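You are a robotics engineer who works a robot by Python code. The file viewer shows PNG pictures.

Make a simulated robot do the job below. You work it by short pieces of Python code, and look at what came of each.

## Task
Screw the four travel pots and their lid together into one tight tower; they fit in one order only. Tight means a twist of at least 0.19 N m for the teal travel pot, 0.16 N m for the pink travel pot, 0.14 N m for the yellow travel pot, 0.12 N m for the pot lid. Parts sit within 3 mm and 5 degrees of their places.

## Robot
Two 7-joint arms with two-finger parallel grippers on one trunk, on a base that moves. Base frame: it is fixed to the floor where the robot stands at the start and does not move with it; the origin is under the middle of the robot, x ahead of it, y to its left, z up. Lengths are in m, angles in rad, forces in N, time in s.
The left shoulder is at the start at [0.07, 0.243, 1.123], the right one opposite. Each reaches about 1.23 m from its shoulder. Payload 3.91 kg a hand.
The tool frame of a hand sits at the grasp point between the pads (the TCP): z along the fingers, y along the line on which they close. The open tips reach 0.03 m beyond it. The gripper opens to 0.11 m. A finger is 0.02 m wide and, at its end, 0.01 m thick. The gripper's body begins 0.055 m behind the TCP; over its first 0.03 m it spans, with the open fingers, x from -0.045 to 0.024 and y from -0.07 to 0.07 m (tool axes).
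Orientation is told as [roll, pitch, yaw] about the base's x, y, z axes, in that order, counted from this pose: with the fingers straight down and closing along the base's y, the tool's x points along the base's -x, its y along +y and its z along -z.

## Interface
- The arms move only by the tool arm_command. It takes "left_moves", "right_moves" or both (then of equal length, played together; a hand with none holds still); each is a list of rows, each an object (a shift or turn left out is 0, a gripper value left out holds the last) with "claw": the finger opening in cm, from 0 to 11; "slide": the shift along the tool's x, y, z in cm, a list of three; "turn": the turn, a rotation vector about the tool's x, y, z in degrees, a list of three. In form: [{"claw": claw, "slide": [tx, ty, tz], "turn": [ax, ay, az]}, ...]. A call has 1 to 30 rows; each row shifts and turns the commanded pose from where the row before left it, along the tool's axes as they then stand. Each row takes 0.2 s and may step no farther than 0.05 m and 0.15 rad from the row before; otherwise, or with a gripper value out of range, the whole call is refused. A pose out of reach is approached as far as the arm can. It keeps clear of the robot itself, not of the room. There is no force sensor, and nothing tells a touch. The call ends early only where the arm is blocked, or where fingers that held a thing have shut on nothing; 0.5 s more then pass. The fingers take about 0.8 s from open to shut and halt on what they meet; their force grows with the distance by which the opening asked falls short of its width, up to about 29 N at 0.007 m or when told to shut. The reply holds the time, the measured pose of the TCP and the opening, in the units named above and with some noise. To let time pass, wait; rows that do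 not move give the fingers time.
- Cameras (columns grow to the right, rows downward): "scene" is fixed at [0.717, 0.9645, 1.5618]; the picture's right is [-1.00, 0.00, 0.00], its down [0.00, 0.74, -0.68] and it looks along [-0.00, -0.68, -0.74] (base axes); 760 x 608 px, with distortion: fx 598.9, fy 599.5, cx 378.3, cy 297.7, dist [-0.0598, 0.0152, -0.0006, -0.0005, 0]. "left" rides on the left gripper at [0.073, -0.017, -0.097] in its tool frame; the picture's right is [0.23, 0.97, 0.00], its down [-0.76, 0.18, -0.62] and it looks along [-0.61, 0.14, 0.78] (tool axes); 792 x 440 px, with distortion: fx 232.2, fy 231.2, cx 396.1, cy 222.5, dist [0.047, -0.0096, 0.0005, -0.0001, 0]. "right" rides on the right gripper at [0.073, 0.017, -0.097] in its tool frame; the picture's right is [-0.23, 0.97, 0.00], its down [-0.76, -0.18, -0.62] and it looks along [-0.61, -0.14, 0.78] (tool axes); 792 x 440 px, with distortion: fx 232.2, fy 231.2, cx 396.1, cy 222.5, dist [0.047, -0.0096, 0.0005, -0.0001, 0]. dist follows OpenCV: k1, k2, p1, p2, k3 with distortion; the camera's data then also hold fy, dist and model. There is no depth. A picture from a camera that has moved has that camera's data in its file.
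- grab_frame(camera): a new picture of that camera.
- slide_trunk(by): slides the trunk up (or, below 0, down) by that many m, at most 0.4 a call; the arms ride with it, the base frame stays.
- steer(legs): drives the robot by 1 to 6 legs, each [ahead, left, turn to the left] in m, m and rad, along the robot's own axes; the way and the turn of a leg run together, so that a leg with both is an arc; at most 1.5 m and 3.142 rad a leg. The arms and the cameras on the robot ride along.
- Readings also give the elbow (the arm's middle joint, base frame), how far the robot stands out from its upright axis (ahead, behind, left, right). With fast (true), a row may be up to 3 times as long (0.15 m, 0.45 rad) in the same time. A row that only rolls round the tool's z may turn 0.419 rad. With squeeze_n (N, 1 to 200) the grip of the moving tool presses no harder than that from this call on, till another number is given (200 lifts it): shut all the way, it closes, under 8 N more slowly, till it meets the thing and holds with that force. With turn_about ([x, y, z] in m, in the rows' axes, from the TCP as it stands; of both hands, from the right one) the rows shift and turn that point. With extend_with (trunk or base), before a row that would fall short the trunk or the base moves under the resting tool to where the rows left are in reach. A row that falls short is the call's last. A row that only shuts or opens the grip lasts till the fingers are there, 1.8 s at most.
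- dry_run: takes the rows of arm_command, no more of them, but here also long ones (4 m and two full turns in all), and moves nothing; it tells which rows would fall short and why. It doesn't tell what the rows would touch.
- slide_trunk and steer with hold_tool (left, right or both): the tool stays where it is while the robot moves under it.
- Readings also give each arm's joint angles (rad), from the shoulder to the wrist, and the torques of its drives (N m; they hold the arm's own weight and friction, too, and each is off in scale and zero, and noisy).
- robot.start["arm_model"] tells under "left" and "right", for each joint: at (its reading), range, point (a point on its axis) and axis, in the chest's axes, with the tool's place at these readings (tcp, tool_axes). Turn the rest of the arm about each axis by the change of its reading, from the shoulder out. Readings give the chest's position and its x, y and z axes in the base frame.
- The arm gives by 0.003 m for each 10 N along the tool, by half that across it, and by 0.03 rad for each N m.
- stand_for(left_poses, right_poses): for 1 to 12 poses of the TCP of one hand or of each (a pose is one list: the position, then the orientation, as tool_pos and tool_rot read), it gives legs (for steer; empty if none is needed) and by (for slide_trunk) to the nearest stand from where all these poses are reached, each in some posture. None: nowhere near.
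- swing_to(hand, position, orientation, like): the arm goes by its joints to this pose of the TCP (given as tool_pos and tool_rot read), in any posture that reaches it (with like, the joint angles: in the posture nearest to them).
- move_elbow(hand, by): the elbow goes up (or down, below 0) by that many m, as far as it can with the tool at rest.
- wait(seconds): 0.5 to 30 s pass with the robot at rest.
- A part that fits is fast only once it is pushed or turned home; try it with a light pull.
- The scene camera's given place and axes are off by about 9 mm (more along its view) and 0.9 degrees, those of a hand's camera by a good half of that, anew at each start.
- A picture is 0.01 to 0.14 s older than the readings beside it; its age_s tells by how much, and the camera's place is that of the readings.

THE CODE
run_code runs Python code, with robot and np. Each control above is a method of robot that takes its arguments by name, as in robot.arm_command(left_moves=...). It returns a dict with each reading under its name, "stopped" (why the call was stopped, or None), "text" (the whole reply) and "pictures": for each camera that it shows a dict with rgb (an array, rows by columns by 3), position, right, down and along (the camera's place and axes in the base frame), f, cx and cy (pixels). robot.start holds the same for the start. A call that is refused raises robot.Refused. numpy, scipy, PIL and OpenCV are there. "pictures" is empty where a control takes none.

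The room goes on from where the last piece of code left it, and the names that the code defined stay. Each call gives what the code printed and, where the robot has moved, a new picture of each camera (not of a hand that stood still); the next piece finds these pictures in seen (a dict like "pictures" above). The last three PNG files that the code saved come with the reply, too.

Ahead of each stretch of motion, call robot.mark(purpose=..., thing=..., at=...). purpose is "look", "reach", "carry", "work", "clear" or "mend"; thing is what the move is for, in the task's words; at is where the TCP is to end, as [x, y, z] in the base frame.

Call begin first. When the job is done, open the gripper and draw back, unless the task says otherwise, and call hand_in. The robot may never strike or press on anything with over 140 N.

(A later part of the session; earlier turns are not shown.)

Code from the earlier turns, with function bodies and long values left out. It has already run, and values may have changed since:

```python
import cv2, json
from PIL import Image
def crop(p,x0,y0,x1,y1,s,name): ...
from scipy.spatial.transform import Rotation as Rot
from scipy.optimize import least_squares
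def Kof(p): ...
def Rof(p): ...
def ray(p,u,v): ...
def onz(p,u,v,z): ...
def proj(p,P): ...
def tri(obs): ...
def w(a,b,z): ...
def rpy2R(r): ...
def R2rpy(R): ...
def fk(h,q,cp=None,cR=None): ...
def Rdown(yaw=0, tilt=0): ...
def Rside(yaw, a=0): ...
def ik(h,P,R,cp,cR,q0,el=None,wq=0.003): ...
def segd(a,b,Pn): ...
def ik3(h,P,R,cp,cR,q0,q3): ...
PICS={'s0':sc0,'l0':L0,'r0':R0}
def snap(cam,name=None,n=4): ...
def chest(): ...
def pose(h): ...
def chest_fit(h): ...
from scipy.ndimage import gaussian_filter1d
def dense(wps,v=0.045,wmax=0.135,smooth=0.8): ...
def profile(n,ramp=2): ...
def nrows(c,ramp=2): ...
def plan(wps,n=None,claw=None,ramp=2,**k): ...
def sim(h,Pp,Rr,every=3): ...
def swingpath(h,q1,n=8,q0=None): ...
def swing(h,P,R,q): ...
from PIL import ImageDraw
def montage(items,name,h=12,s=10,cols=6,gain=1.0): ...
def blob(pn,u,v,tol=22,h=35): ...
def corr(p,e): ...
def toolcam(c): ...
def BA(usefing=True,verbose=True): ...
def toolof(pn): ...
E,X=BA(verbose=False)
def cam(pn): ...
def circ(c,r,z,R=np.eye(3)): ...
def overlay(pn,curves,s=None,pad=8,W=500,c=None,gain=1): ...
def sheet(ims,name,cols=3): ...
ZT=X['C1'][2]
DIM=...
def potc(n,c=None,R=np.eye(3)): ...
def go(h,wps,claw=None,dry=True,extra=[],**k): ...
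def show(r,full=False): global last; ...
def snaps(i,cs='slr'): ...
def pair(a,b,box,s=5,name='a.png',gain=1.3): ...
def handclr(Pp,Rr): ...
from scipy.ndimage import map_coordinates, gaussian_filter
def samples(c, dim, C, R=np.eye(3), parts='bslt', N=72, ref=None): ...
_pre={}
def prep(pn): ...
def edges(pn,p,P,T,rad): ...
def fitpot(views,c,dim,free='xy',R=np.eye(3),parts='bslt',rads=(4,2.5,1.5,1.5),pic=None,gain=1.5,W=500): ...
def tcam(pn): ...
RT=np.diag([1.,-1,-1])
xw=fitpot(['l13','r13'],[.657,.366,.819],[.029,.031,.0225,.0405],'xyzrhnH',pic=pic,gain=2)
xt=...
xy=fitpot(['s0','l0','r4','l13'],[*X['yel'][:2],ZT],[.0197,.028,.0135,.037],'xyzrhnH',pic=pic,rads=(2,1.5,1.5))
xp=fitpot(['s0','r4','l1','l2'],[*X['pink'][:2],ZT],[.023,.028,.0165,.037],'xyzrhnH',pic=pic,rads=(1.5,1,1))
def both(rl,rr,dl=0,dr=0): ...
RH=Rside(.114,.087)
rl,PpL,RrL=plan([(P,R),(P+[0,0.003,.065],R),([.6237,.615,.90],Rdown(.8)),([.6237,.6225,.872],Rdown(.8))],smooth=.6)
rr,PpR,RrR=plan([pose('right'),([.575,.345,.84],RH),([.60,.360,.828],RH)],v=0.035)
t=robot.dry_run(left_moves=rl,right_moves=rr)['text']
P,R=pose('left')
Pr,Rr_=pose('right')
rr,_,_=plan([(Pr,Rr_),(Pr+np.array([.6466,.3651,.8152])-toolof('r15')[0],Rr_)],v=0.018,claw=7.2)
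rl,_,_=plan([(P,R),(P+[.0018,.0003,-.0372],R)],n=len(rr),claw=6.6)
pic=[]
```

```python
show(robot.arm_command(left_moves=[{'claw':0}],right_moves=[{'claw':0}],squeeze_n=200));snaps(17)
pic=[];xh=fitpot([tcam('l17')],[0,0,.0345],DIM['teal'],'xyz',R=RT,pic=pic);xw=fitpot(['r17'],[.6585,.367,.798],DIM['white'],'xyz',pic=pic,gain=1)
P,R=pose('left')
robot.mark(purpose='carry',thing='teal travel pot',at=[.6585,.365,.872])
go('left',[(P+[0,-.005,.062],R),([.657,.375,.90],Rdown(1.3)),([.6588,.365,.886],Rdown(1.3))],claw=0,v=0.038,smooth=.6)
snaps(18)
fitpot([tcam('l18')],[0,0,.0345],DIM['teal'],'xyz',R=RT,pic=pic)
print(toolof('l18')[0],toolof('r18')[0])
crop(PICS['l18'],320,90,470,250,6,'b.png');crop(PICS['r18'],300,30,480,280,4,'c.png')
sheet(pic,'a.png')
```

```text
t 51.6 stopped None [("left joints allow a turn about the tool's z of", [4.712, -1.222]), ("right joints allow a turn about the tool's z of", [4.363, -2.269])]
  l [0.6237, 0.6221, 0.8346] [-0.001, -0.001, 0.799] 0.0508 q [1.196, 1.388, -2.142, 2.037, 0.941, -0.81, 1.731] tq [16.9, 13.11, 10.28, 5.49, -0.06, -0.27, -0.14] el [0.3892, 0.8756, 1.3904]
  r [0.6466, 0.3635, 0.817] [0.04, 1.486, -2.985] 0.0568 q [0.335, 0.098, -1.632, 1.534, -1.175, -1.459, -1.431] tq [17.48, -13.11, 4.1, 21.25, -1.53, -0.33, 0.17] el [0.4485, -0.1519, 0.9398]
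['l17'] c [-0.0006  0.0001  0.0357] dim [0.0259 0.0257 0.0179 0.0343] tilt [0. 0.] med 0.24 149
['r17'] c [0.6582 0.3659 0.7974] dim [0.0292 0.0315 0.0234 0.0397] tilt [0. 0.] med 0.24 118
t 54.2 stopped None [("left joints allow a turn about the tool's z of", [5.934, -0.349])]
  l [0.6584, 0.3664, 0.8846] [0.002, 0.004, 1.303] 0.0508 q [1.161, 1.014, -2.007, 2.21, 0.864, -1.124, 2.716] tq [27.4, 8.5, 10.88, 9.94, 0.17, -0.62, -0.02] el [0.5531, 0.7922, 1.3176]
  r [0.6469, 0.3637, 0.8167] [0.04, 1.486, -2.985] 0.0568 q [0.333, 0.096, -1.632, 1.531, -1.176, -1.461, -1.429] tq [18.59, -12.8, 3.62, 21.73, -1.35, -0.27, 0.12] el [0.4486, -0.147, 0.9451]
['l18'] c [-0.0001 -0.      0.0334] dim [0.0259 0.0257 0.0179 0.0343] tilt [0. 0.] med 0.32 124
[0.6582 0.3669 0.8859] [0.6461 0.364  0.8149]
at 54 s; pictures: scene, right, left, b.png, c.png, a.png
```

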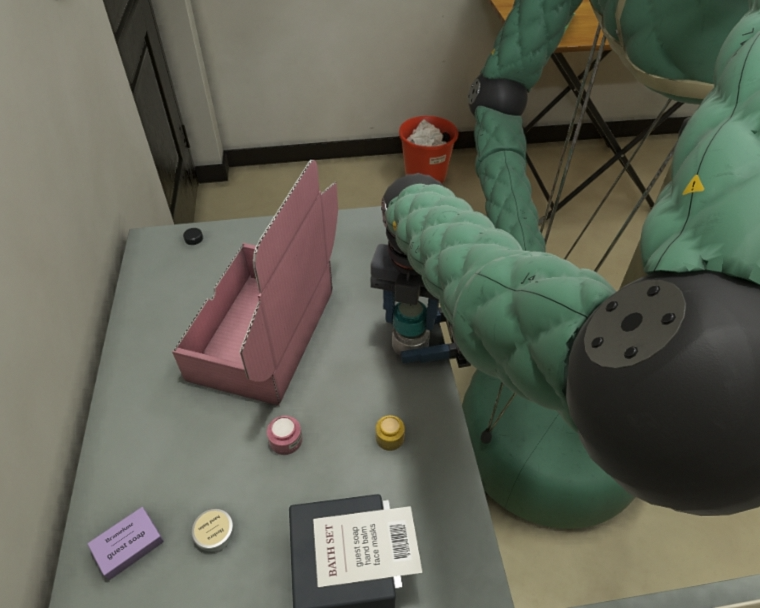

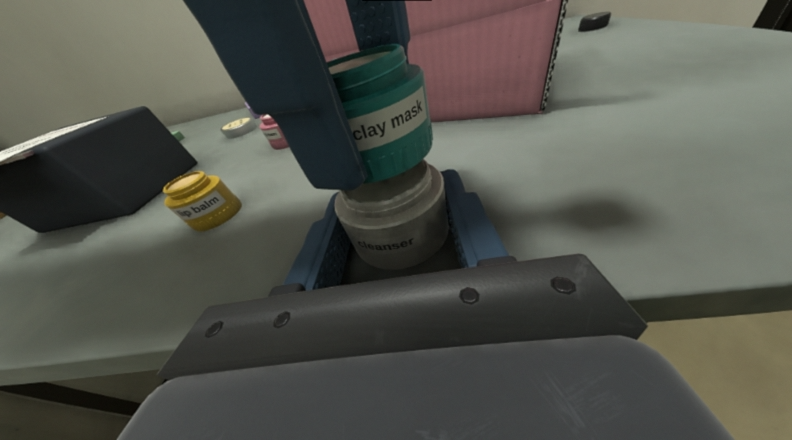

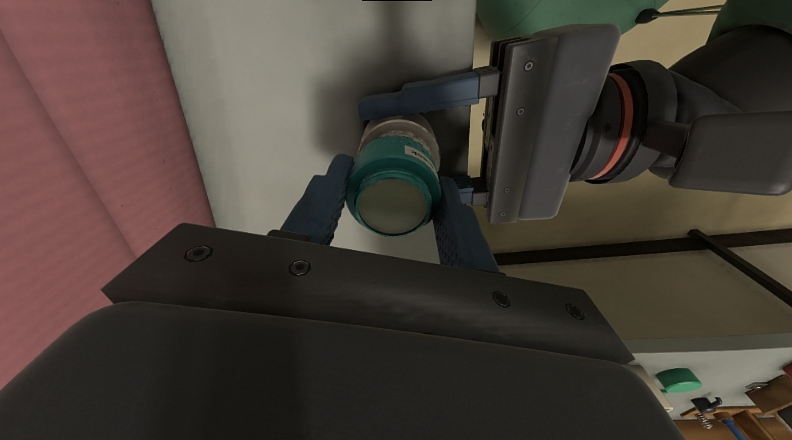

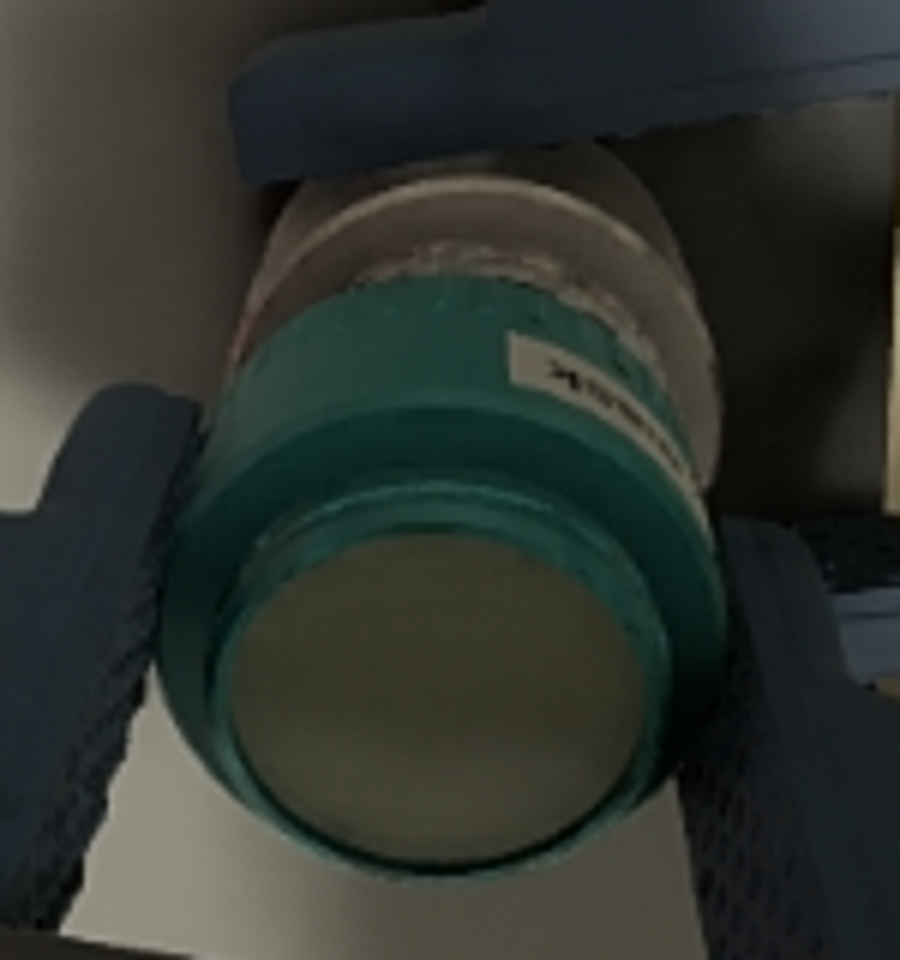

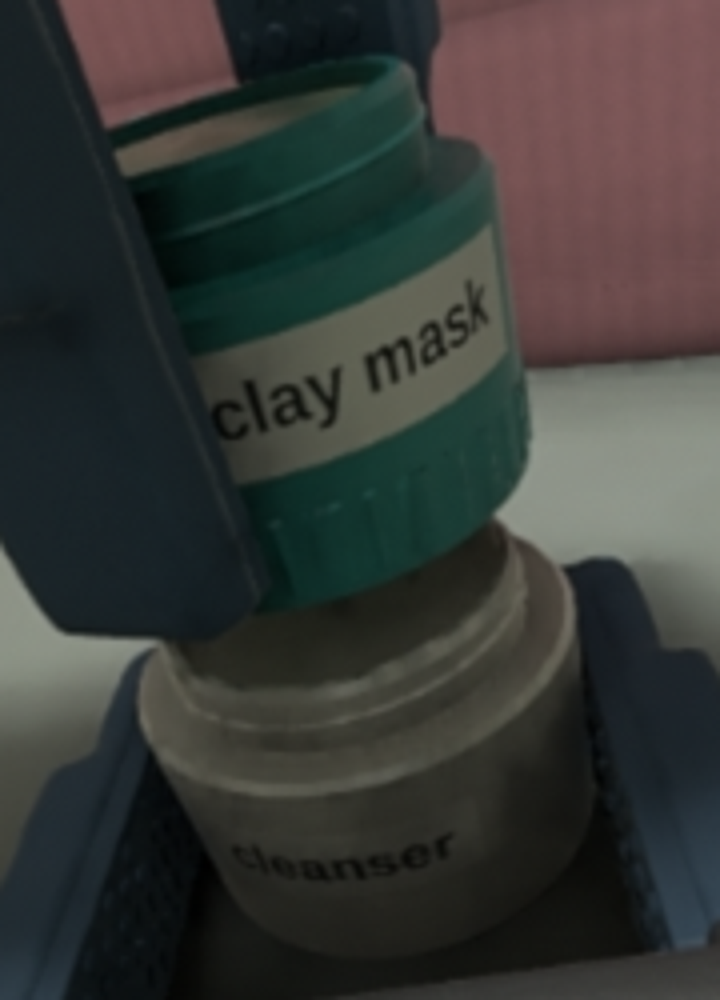

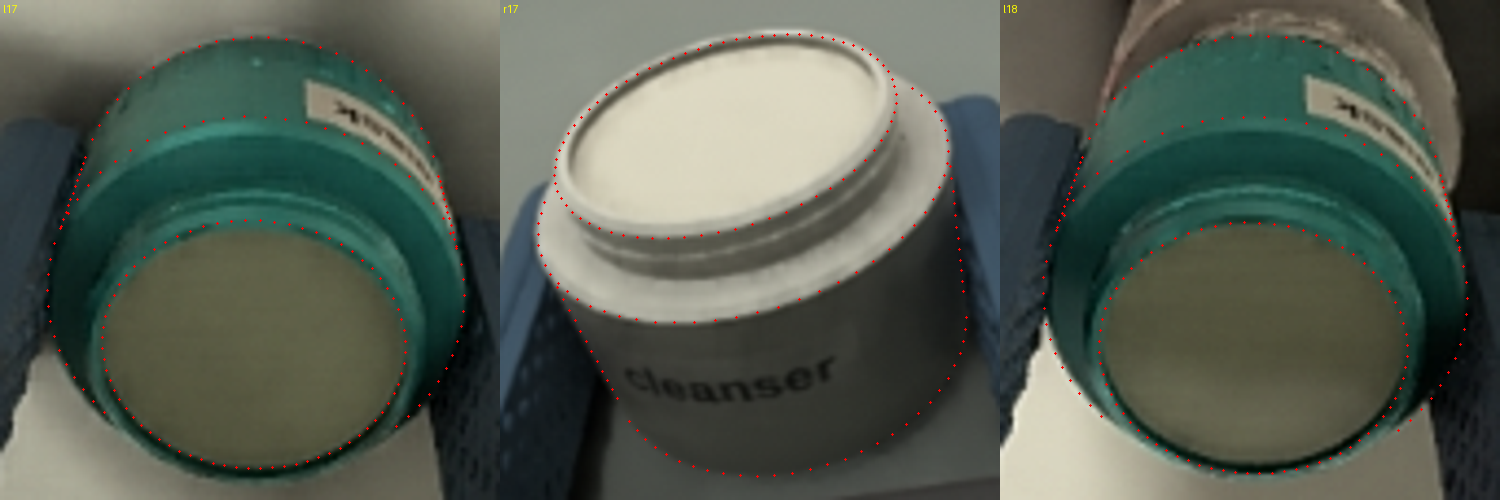

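```python
def rect(pn,c,z0,z1,half=.045,s=9000,gain=1.6,lines=()):
    # picture warped onto the upright plane through the axis c that faces the camera
    p=cam(pn);d=np.array([c[0],c[1],0])-p['position']*[1,1,0];D=np.linalg.norm(d);d/=D;e=np.array([d[1],-d[0],0])
    a=np.arange(-half,half,1/s);z=np.arange(z1,z0,-1/s);A,Z=np.meshgrid(a,z);Pw=np.array([c[0],c[1],0])+A[...,None]*e+Z[...,None]*[0,0,1]
    uv=proj(p,Pw.reshape(-1,3)).reshape(*A.shape,2).astype(np.float32)
    im=Image.fromarray(np.clip(cv2.remap(PICS[pn]['rgb'],uv[...,0],uv[...,1],cv2.INTER_CUBIC)*float(gain),0,255).astype(np.uint8));dr=ImageDraw.Draw(im)
    for r in lines:
        for sg in(1,-1):
            x=(half+sg*r/np.sqrt(1-(r/D)**2))*s
            for y in range(0,im.size[1],12):dr.line([x,y,x,y+3],fill=(255,0,0))
    return im
def hcat(ims,name):
    o=Image.new('RGB',(sum(i.size[0] for i in ims),max(i.size[1] for i in ims)));x=0
    for i in ims:o.paste(i,(x,0));x+=i.size[0]
    o.save(name)
Pt,Rt=toolof('l18');ct=Pt+Rt@[-.0003,0,.0355];print(ct)
hcat([rect('r18',xw,.78,.90,lines=(.0292,.0258)),rect('l18',ct,.765,.91,lines=(.0292,.0258))],'a.png')
pic=[];DT=[.0258,.0275,.0205,.037]
fitpot(['r18'],ct,DT,'xyz',pic=pic,rads=(5,3,2,1.5));fitpot(['r18'],ct,DT,'xyzhnH',pic=pic,rads=(5,3,2,1.5));fitpot(['r18'],xw[:3],DIM['white'],'xyz',parts='bsl',pic=pic)
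pic.append(overlay('l18',potc('white',[ct[0],ct[1],.798])[:2],gain=2,pad=15));pic.append(overlay('s18',potc('white',[.6582,.3659,.798])[:2]+potc('teal',ct)[:2],gain=2))
sheet(pic,'b.png')
```

```text
[0.6582 0.3671 0.8504]
['r18'] c [0.6571 0.3654 0.8513] dim [0.0258 0.0275 0.0205 0.037 ] tilt [0. 0.] med 0.24 57
['r18'] c [0.6574 0.3654 0.8511] dim [0.0258 0.0277 0.0193 0.037 ] tilt [0. 0.] med 0.19 61
['r18'] c [0.658  0.3659 0.7976] dim [0.0292 0.0315 0.0234 0.0397] tilt [0. 0.] med 0.2 73
at 54 s; pictures: a.png, b.png
```

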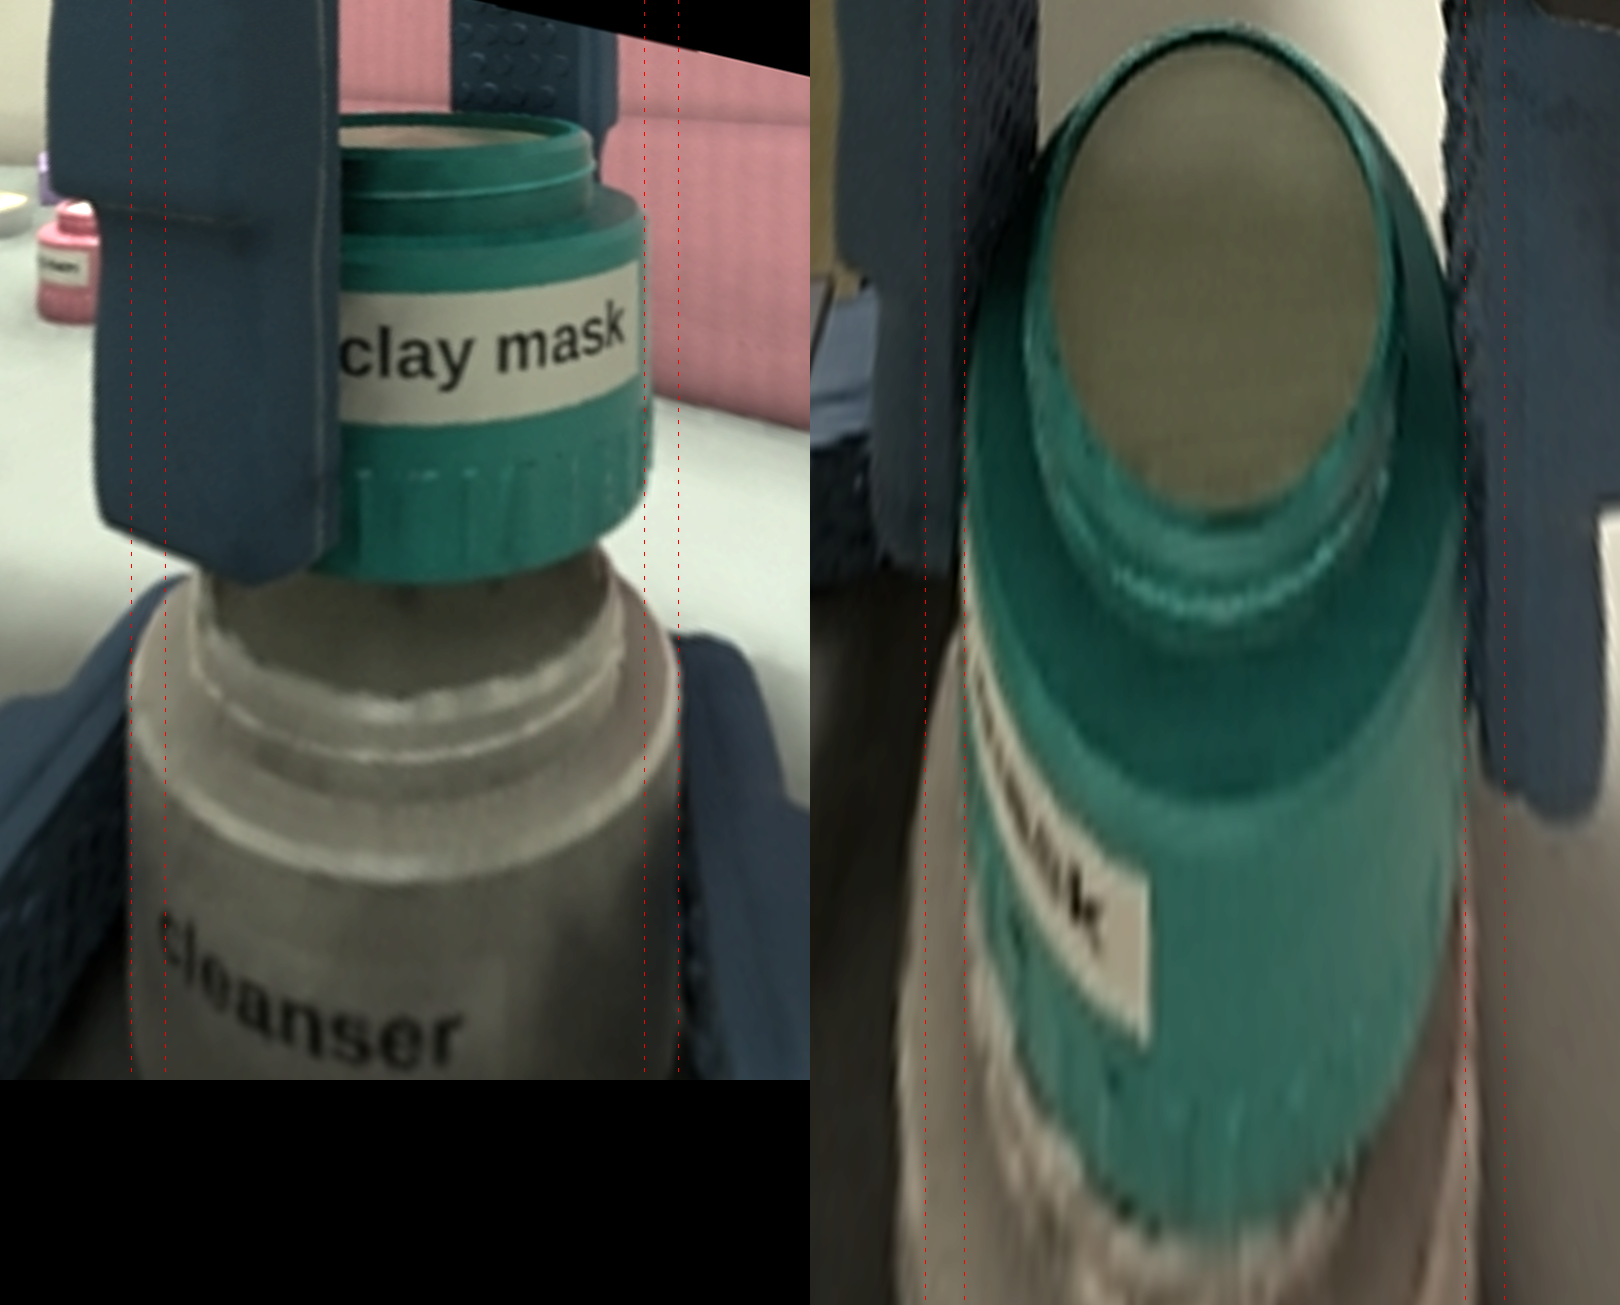

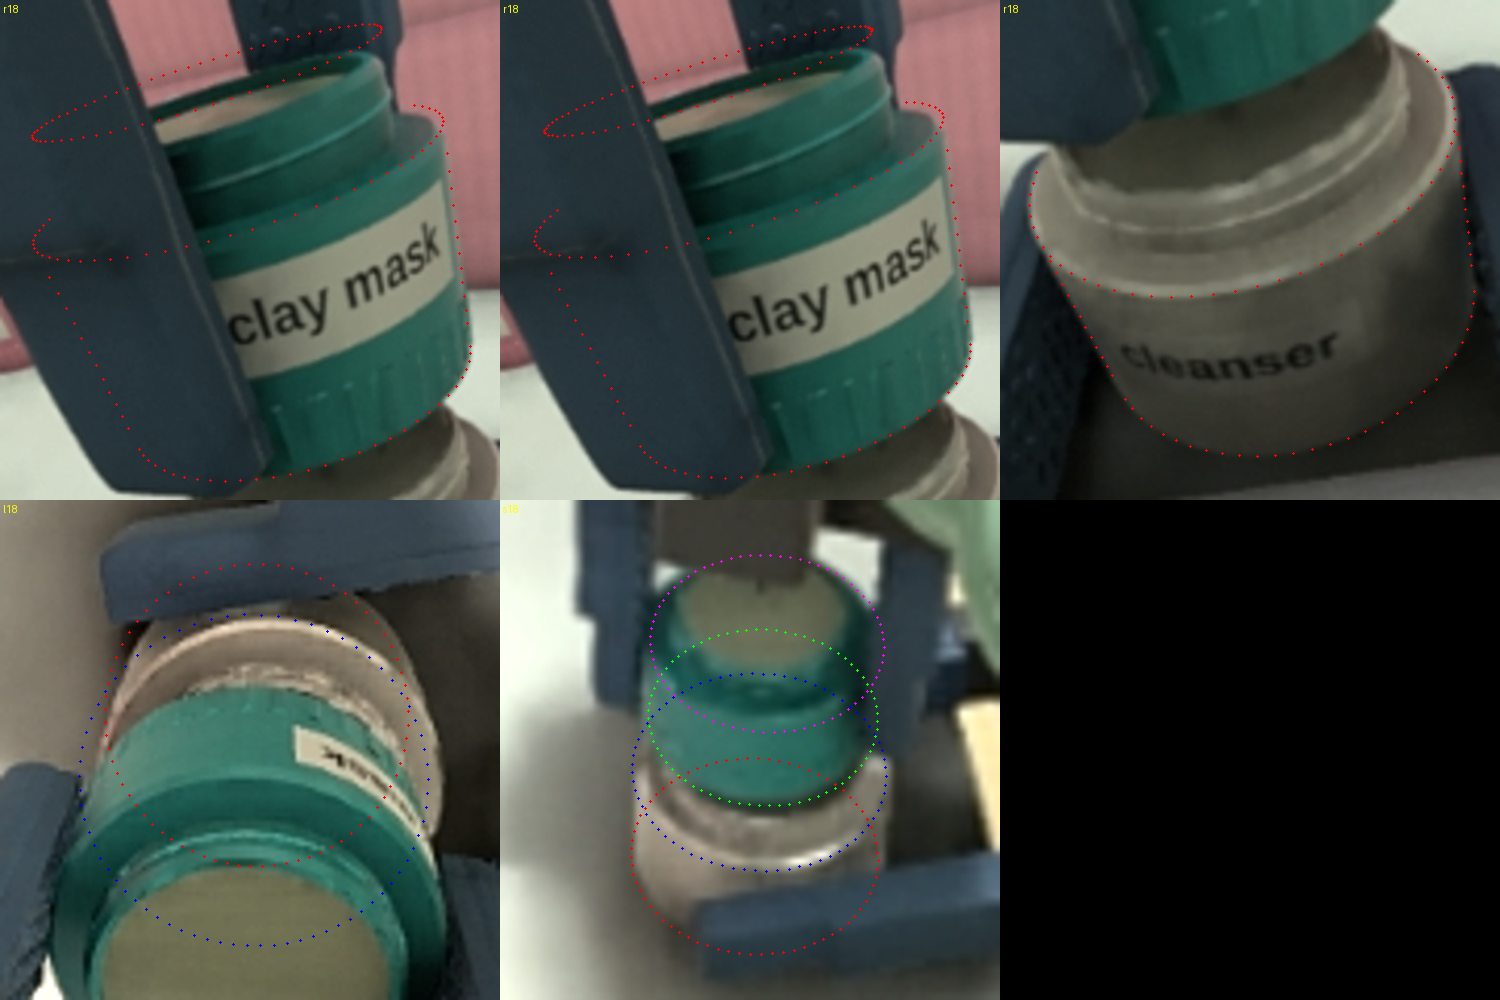

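```python
def rel(h,d,n=2,turn=0,claw=None,rot=None,**kw):
    P,R=pose(h);R2=Rot.from_euler('z',turn).as_matrix()@R
    if rot is not None:R2=Rot.from_rotvec(rot).as_matrix()@R2
    rows,_,_=plan([(P,R),(P+np.array(d),R2)],n=n,claw=claw);show(robot.arm_command(**{h+'_moves':rows},**kw))
rel('left',[-.003,0,-.0095],n=3);snaps(19)
Pt,Rt=toolof('l19');ct=Pt+Rt@[-.0003,0,.0355];print(ct)
hcat([rect('r19',xw,.79,.89,lines=(.0292,.0258)),rect('l19',ct,.775,.89,lines=(.0292,.0258))],'a.png')
```

```text
t 55.3 stopped None [("left joints allow a turn about the tool's z of", [5.934, -0.349])]
  l [0.6547, 0.3666, 0.8742] [0.001, 0.003, 1.302] 0.0508 q [1.143, 1.009, -2.009, 2.197, 0.846, -1.115, 2.719] tq [27.75, 9.28, 11.07, 8.99, 0.09, -0.57, -0.01] el [0.5543, 0.791, 1.3102]
  r [0.6471, 0.3636, 0.8167] [0.04, 1.486, -2.985] 0.0568 q [0.333, 0.096, -1.632, 1.531, -1.176, -1.461, -1.429] tq [18.25, -13.51, 4.28, 22.48, -1.51, -0.29, 0.09] el [0.4486, -0.147, 0.9451]
[0.6566 0.367  0.8397]
at 55 s; pictures: scene, left, a.png
```

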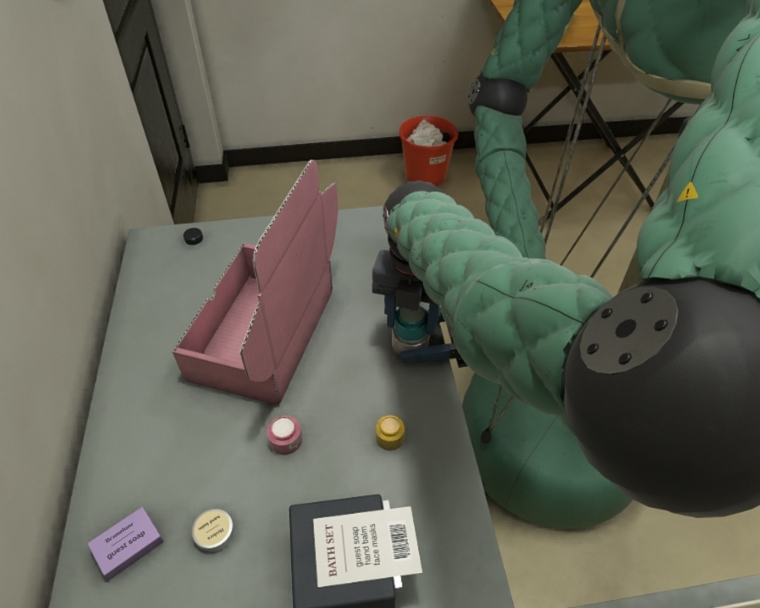

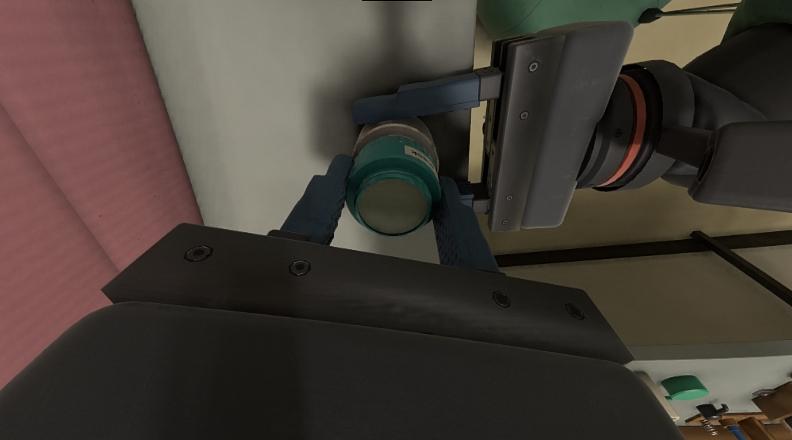

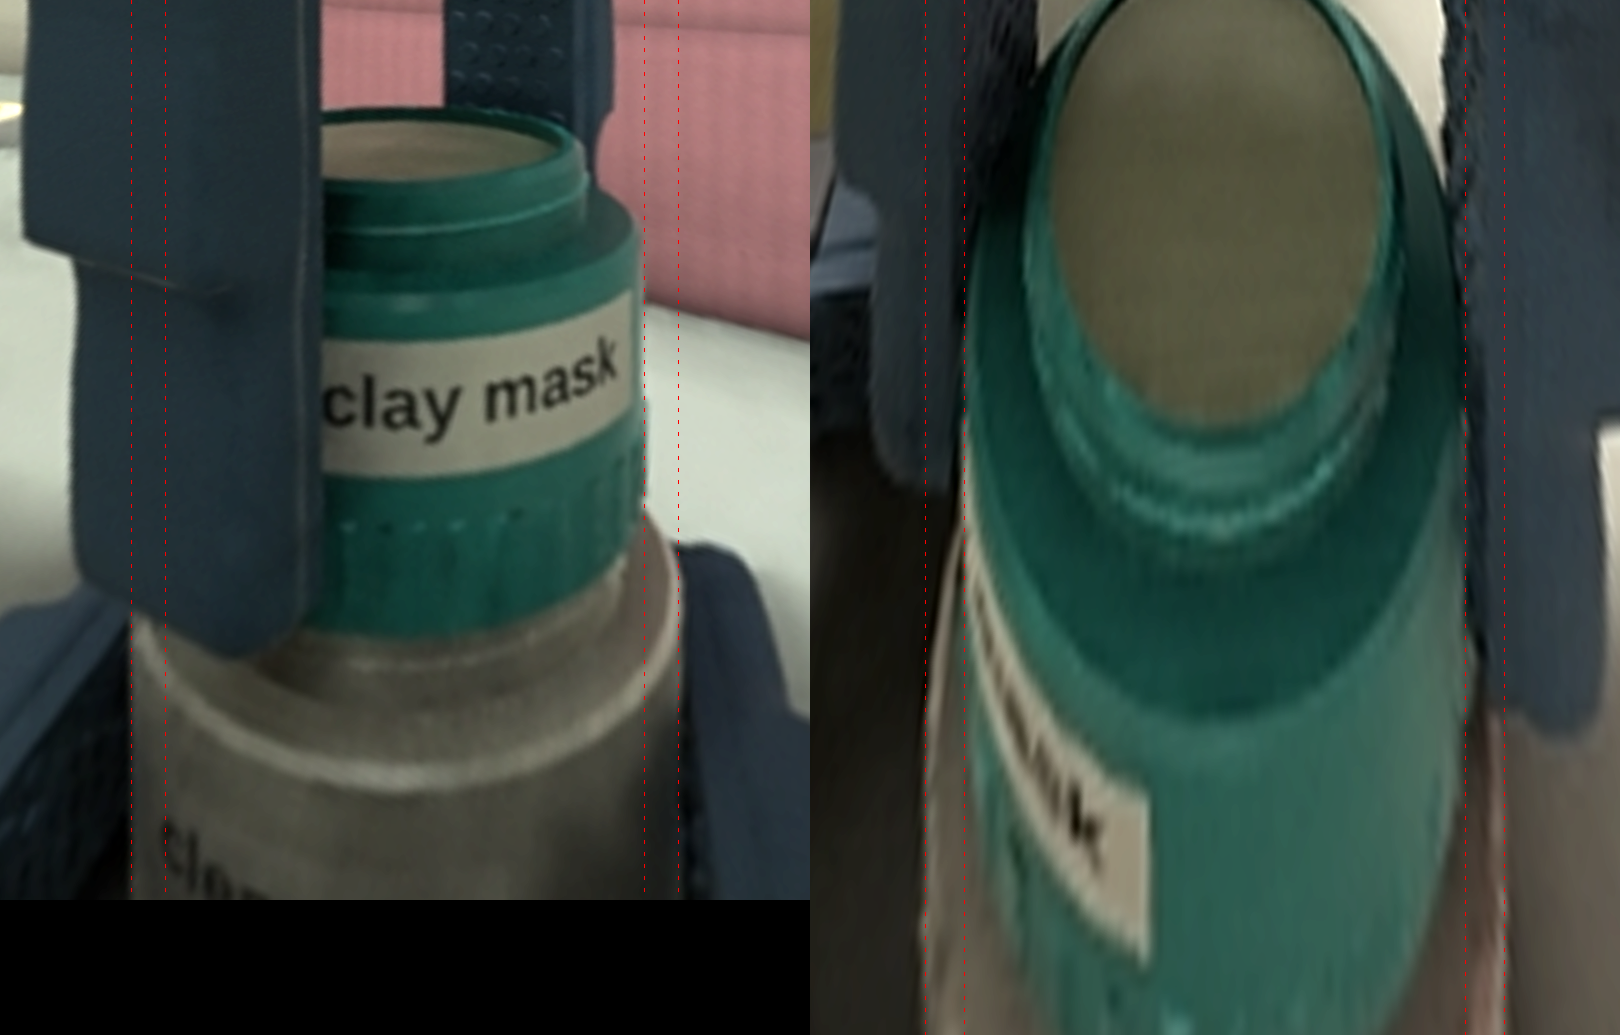

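```python
rel('left',[0,-.0004,-.008],n=4);snaps(20)
DT=[.0257,.0275,.0198,.0355];pic=[]
for k,z in(('r19',.8405),('r20',.833)): fitpot([k],[xw[0],xw[1],z],DT,'z',parts='bs',rads=(6,3,2),pic=pic)
sheet(pic,'b.png')
Pt,Rt=toolof('l20');ct=Pt+Rt@[-.0003,0,.0355];print(ct,toolof('r20')[0])
hcat([rect('r20',xw,.79,.89,lines=(.0292,.0258)),rect('l20',ct,.775,.89,lines=(.0292,.0258))],'a.png')
```

```text
t 56.2 stopped None [("left joints allow a turn about the tool's z of", [5.934, -0.349])]
  l [0.6575, 0.3653, 0.8707] [0.001, 0.002, 1.302] 0.0508 q [1.136, 1.004, -2.005, 2.189, 0.845, -1.114, 2.717] tq [25.27, 7.32, 8.55, 6.05, 0.11, -0.11, -0.18] el [0.5553, 0.7898, 1.3066]
  r [0.6469, 0.3656, 0.8149] [0.015, 1.487, -3.011] 0.0568 q [0.333, 0.096, -1.632, 1.527, -1.178, -1.459, -1.424] tq [18.94, -14.45, 5.02, 23.08, -1.7, -0.09, 0.01] el [0.4509, -0.1516, 0.9425]
['r19'] c [0.6582 0.3659 0.8399] dim [0.0257 0.0275 0.0198 0.0355] tilt [0. 0.] med 0.46 25
['r20'] c [0.6582 0.3659 0.8323] dim [0.0257 0.0275 0.0198 0.0355] tilt [0. 0.] med 0.72 35
[0.6567 0.367  0.8361] [0.6466 0.3642 0.8148]
at 56 s; pictures: scene, left, b.png, a.png
```

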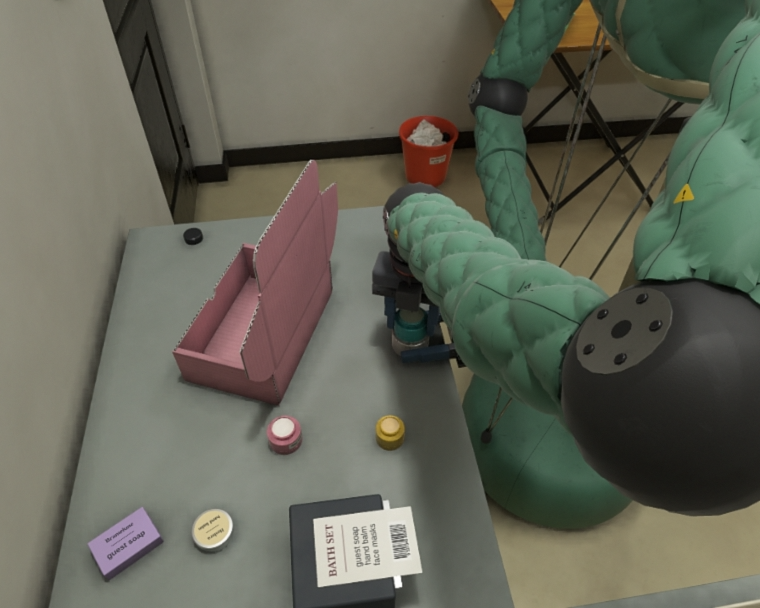

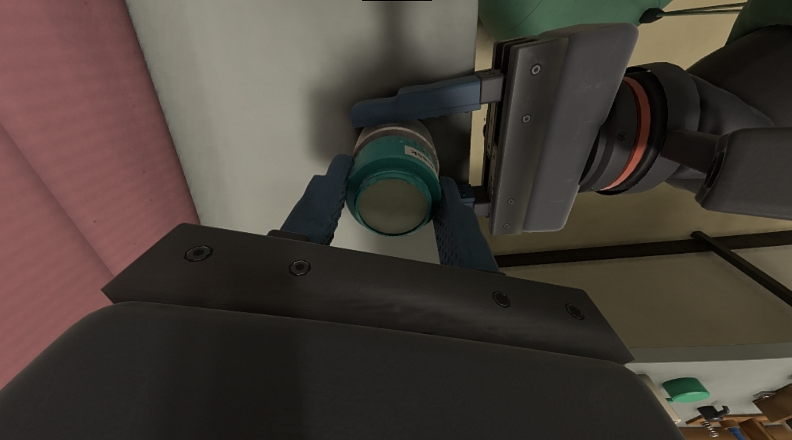

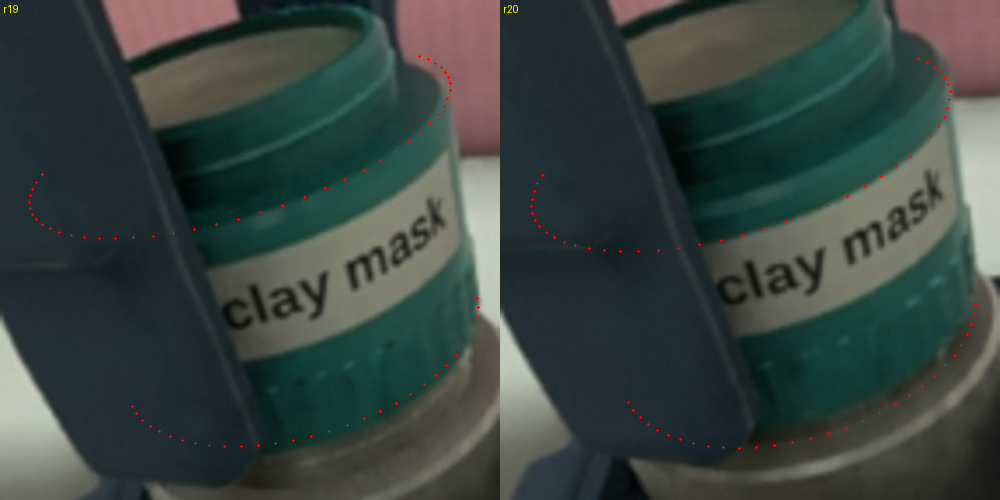

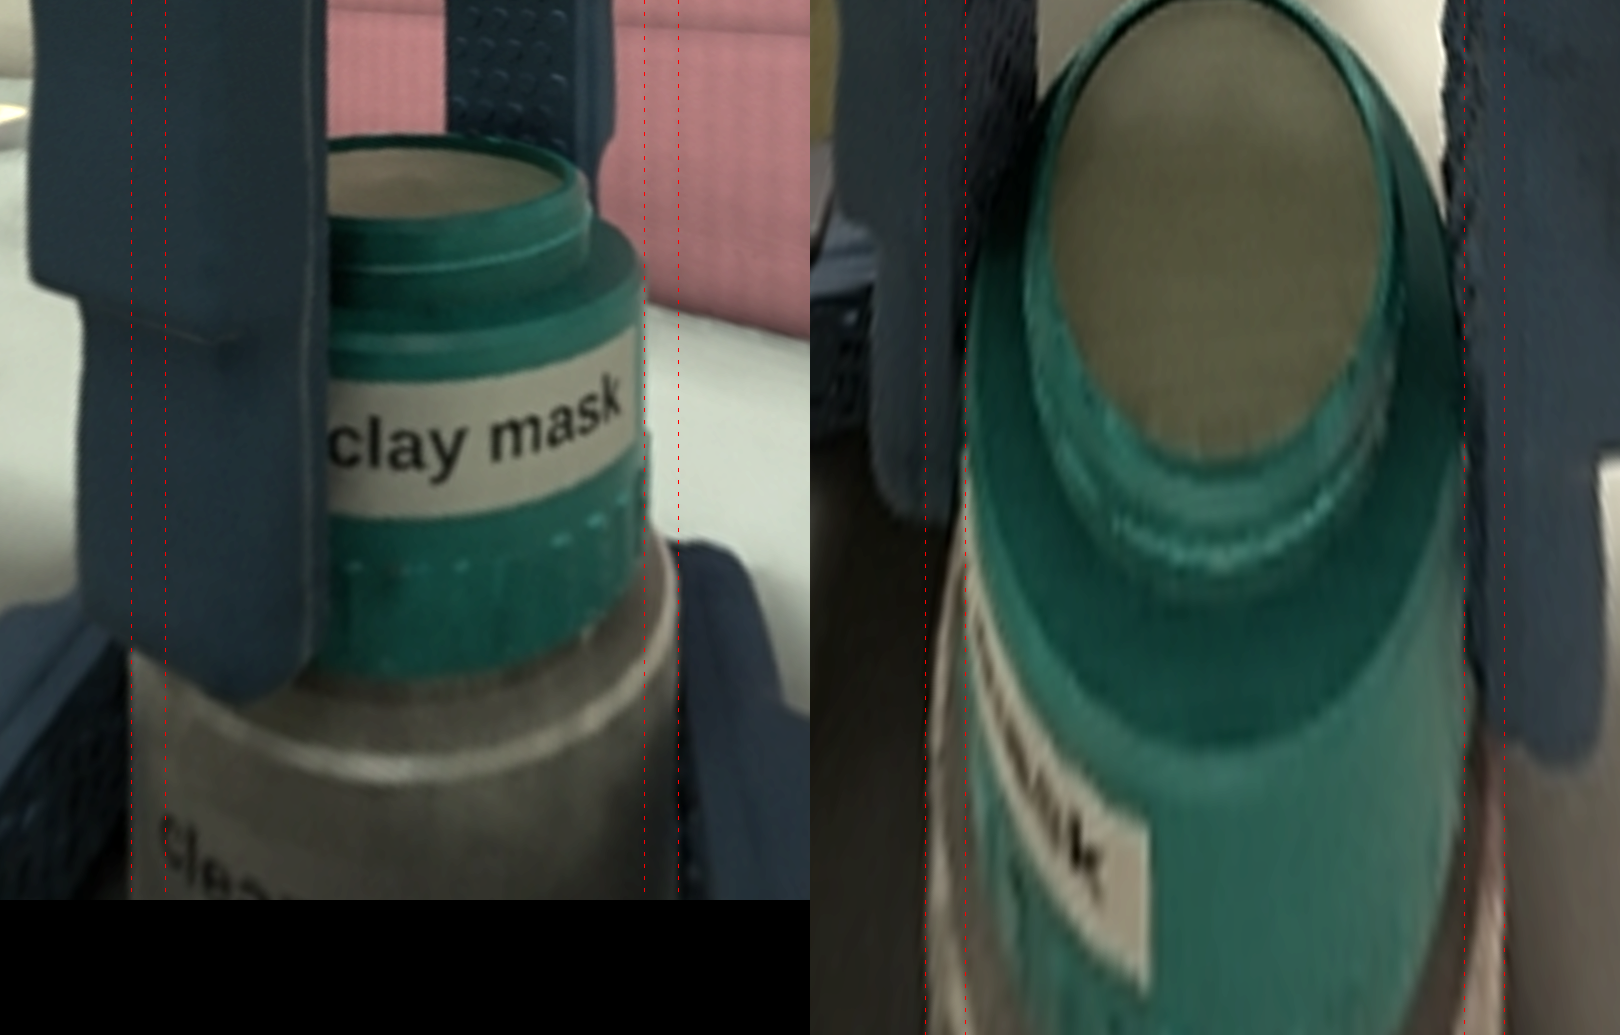

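```python
def roll(ang,step=0.3,h='left',claw=0,**kw):
    n=nrows(abs(ang)/step,1);u=np.diff(profile(n,1))*ang
    rows=[{'turn':[0,0,float(np.degrees(a))]} for a in u]
    if claw is not None:rows[0]['claw']=claw
    show(robot.arm_command(**{h+'_moves':rows},**kw))
robot.mark(purpose='work',thing='teal travel pot',at=[.657,.366,.867])
roll(2.4,squeeze_n=10);YAW=1.302-2.4;print('cmd yaw',YAW);snaps(21)
def views(i,z0=.79,z1=.89,lines=(.0292,.0258),dz=.0355):
    Pt,Rt=toolof('l%d'%i);ct=Pt+Rt@[0,0,dz];print(ct,toolof('r%d'%i)[0])
    hcat([rect('r%d'%i,xw,z0,z1,lines=lines),rect('l%d'%i,ct,ct[2]-.06,ct[2]+.055,lines=lines)],'a.png')
views(21)
```

```text
t 58.6 stopped None [("left joints allow a turn about the tool's z of", [3.491, -2.793])]
  l [0.6578, 0.3659, 0.8686] [-0.004, -0.002, -1.097] 0.0514 q [1.281, 0.956, -2.183, 2.187, 0.852, -1.038, 0.393] tq [26.48, 3.77, 7.65, 6.47, 0.04, -0.39, -0.09] el [0.5892, 0.7762, 1.3348]
  r [0.647, 0.3656, 0.815] [0.025, 1.487, -3.002] 0.0568 q [0.333, 0.096, -1.632, 1.529, -1.178, -1.461, -1.428] tq [18.34, -15.5, 4.36, 23.11, -1.91, -0.31, 0.15] el [0.449, -0.1468, 0.946]
cmd yaw -1.0979999999999999
[0.6569 0.367  0.8339] [0.6459 0.3648 0.8142]
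at 59 s; pictures: scene, left, a.png
```

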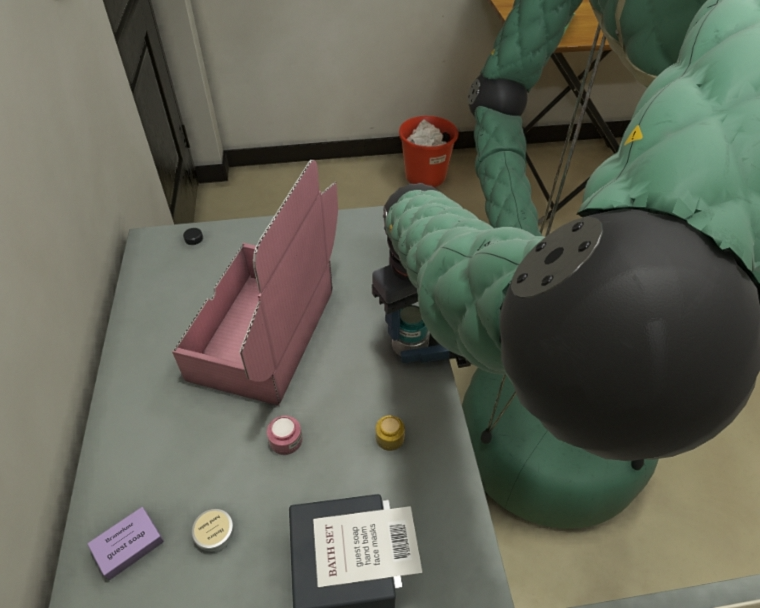

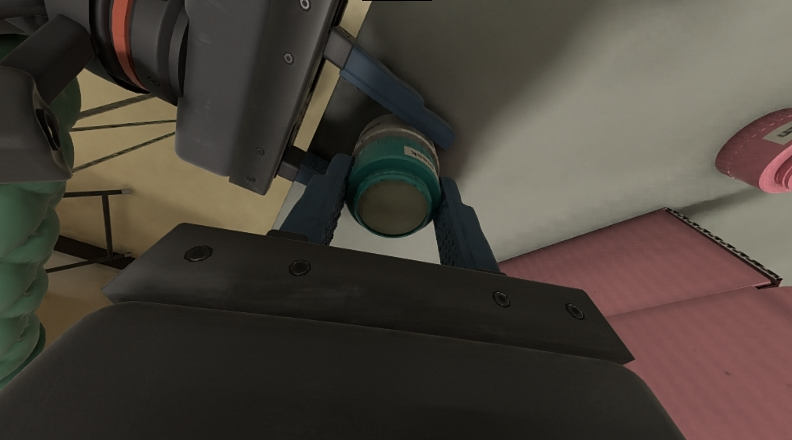

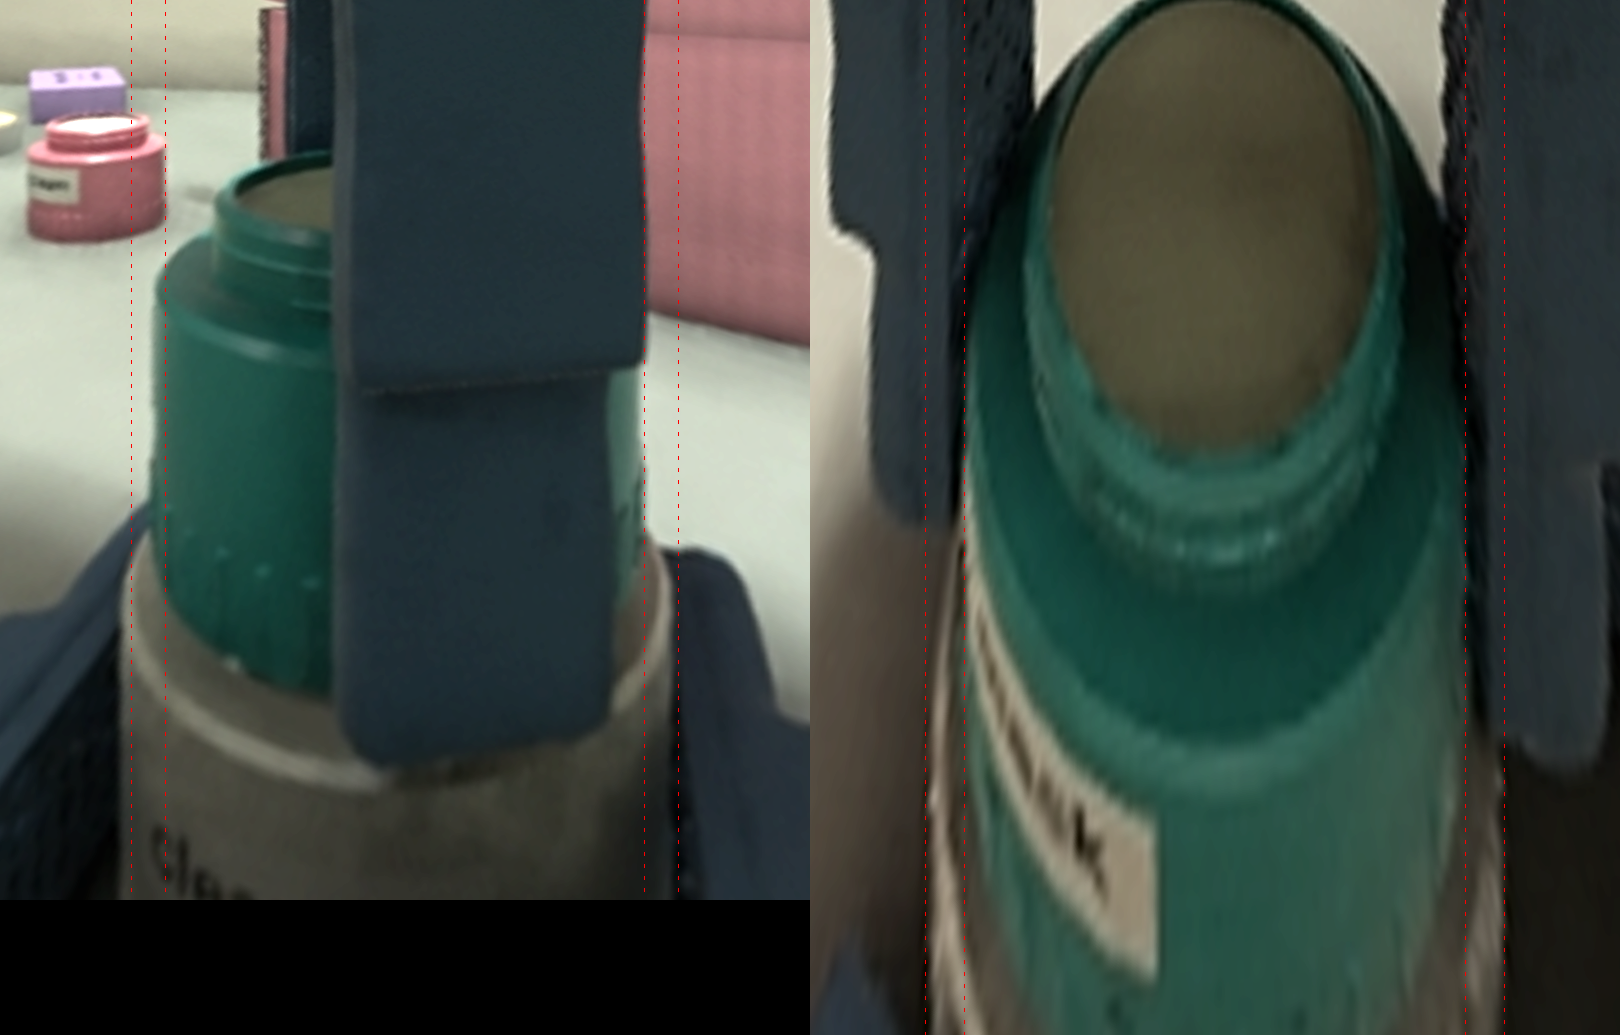

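```python
roll(3.1);YAW-=3.1;print('cmd yaw',YAW+2*np.pi);snaps(22);views(22)
```

```text
t 61.4 stopped None [("left joints allow a turn about the tool's z of", [0.524, -6.109])]
  l [0.6566, 0.365, 0.8674] [0.002, 0.005, 2.086] 0.0514 q [1.353, 0.925, -2.278, 2.189, 0.843, -0.99, -2.656] tq [30.1, 1.38, 10.46, 7.49, -0.09, -0.24, -0.02] el [0.605, 0.7666, 1.3559]
  r [0.6469, 0.3656, 0.8151] [0.039, 1.488, -2.987] 0.0568 q [0.342, 0.094, -1.642, 1.531, -1.171, -1.47, -1.426] tq [17.72, -15.13, 4.12, 23.81, -1.7, -0.02, -0.06] el [0.4559, -0.1483, 0.9436]
cmd yaw 2.085185307179586
[0.6567 0.366  0.8335] [0.6458 0.3648 0.8144]
at 61 s; pictures: scene, left, a.png
```

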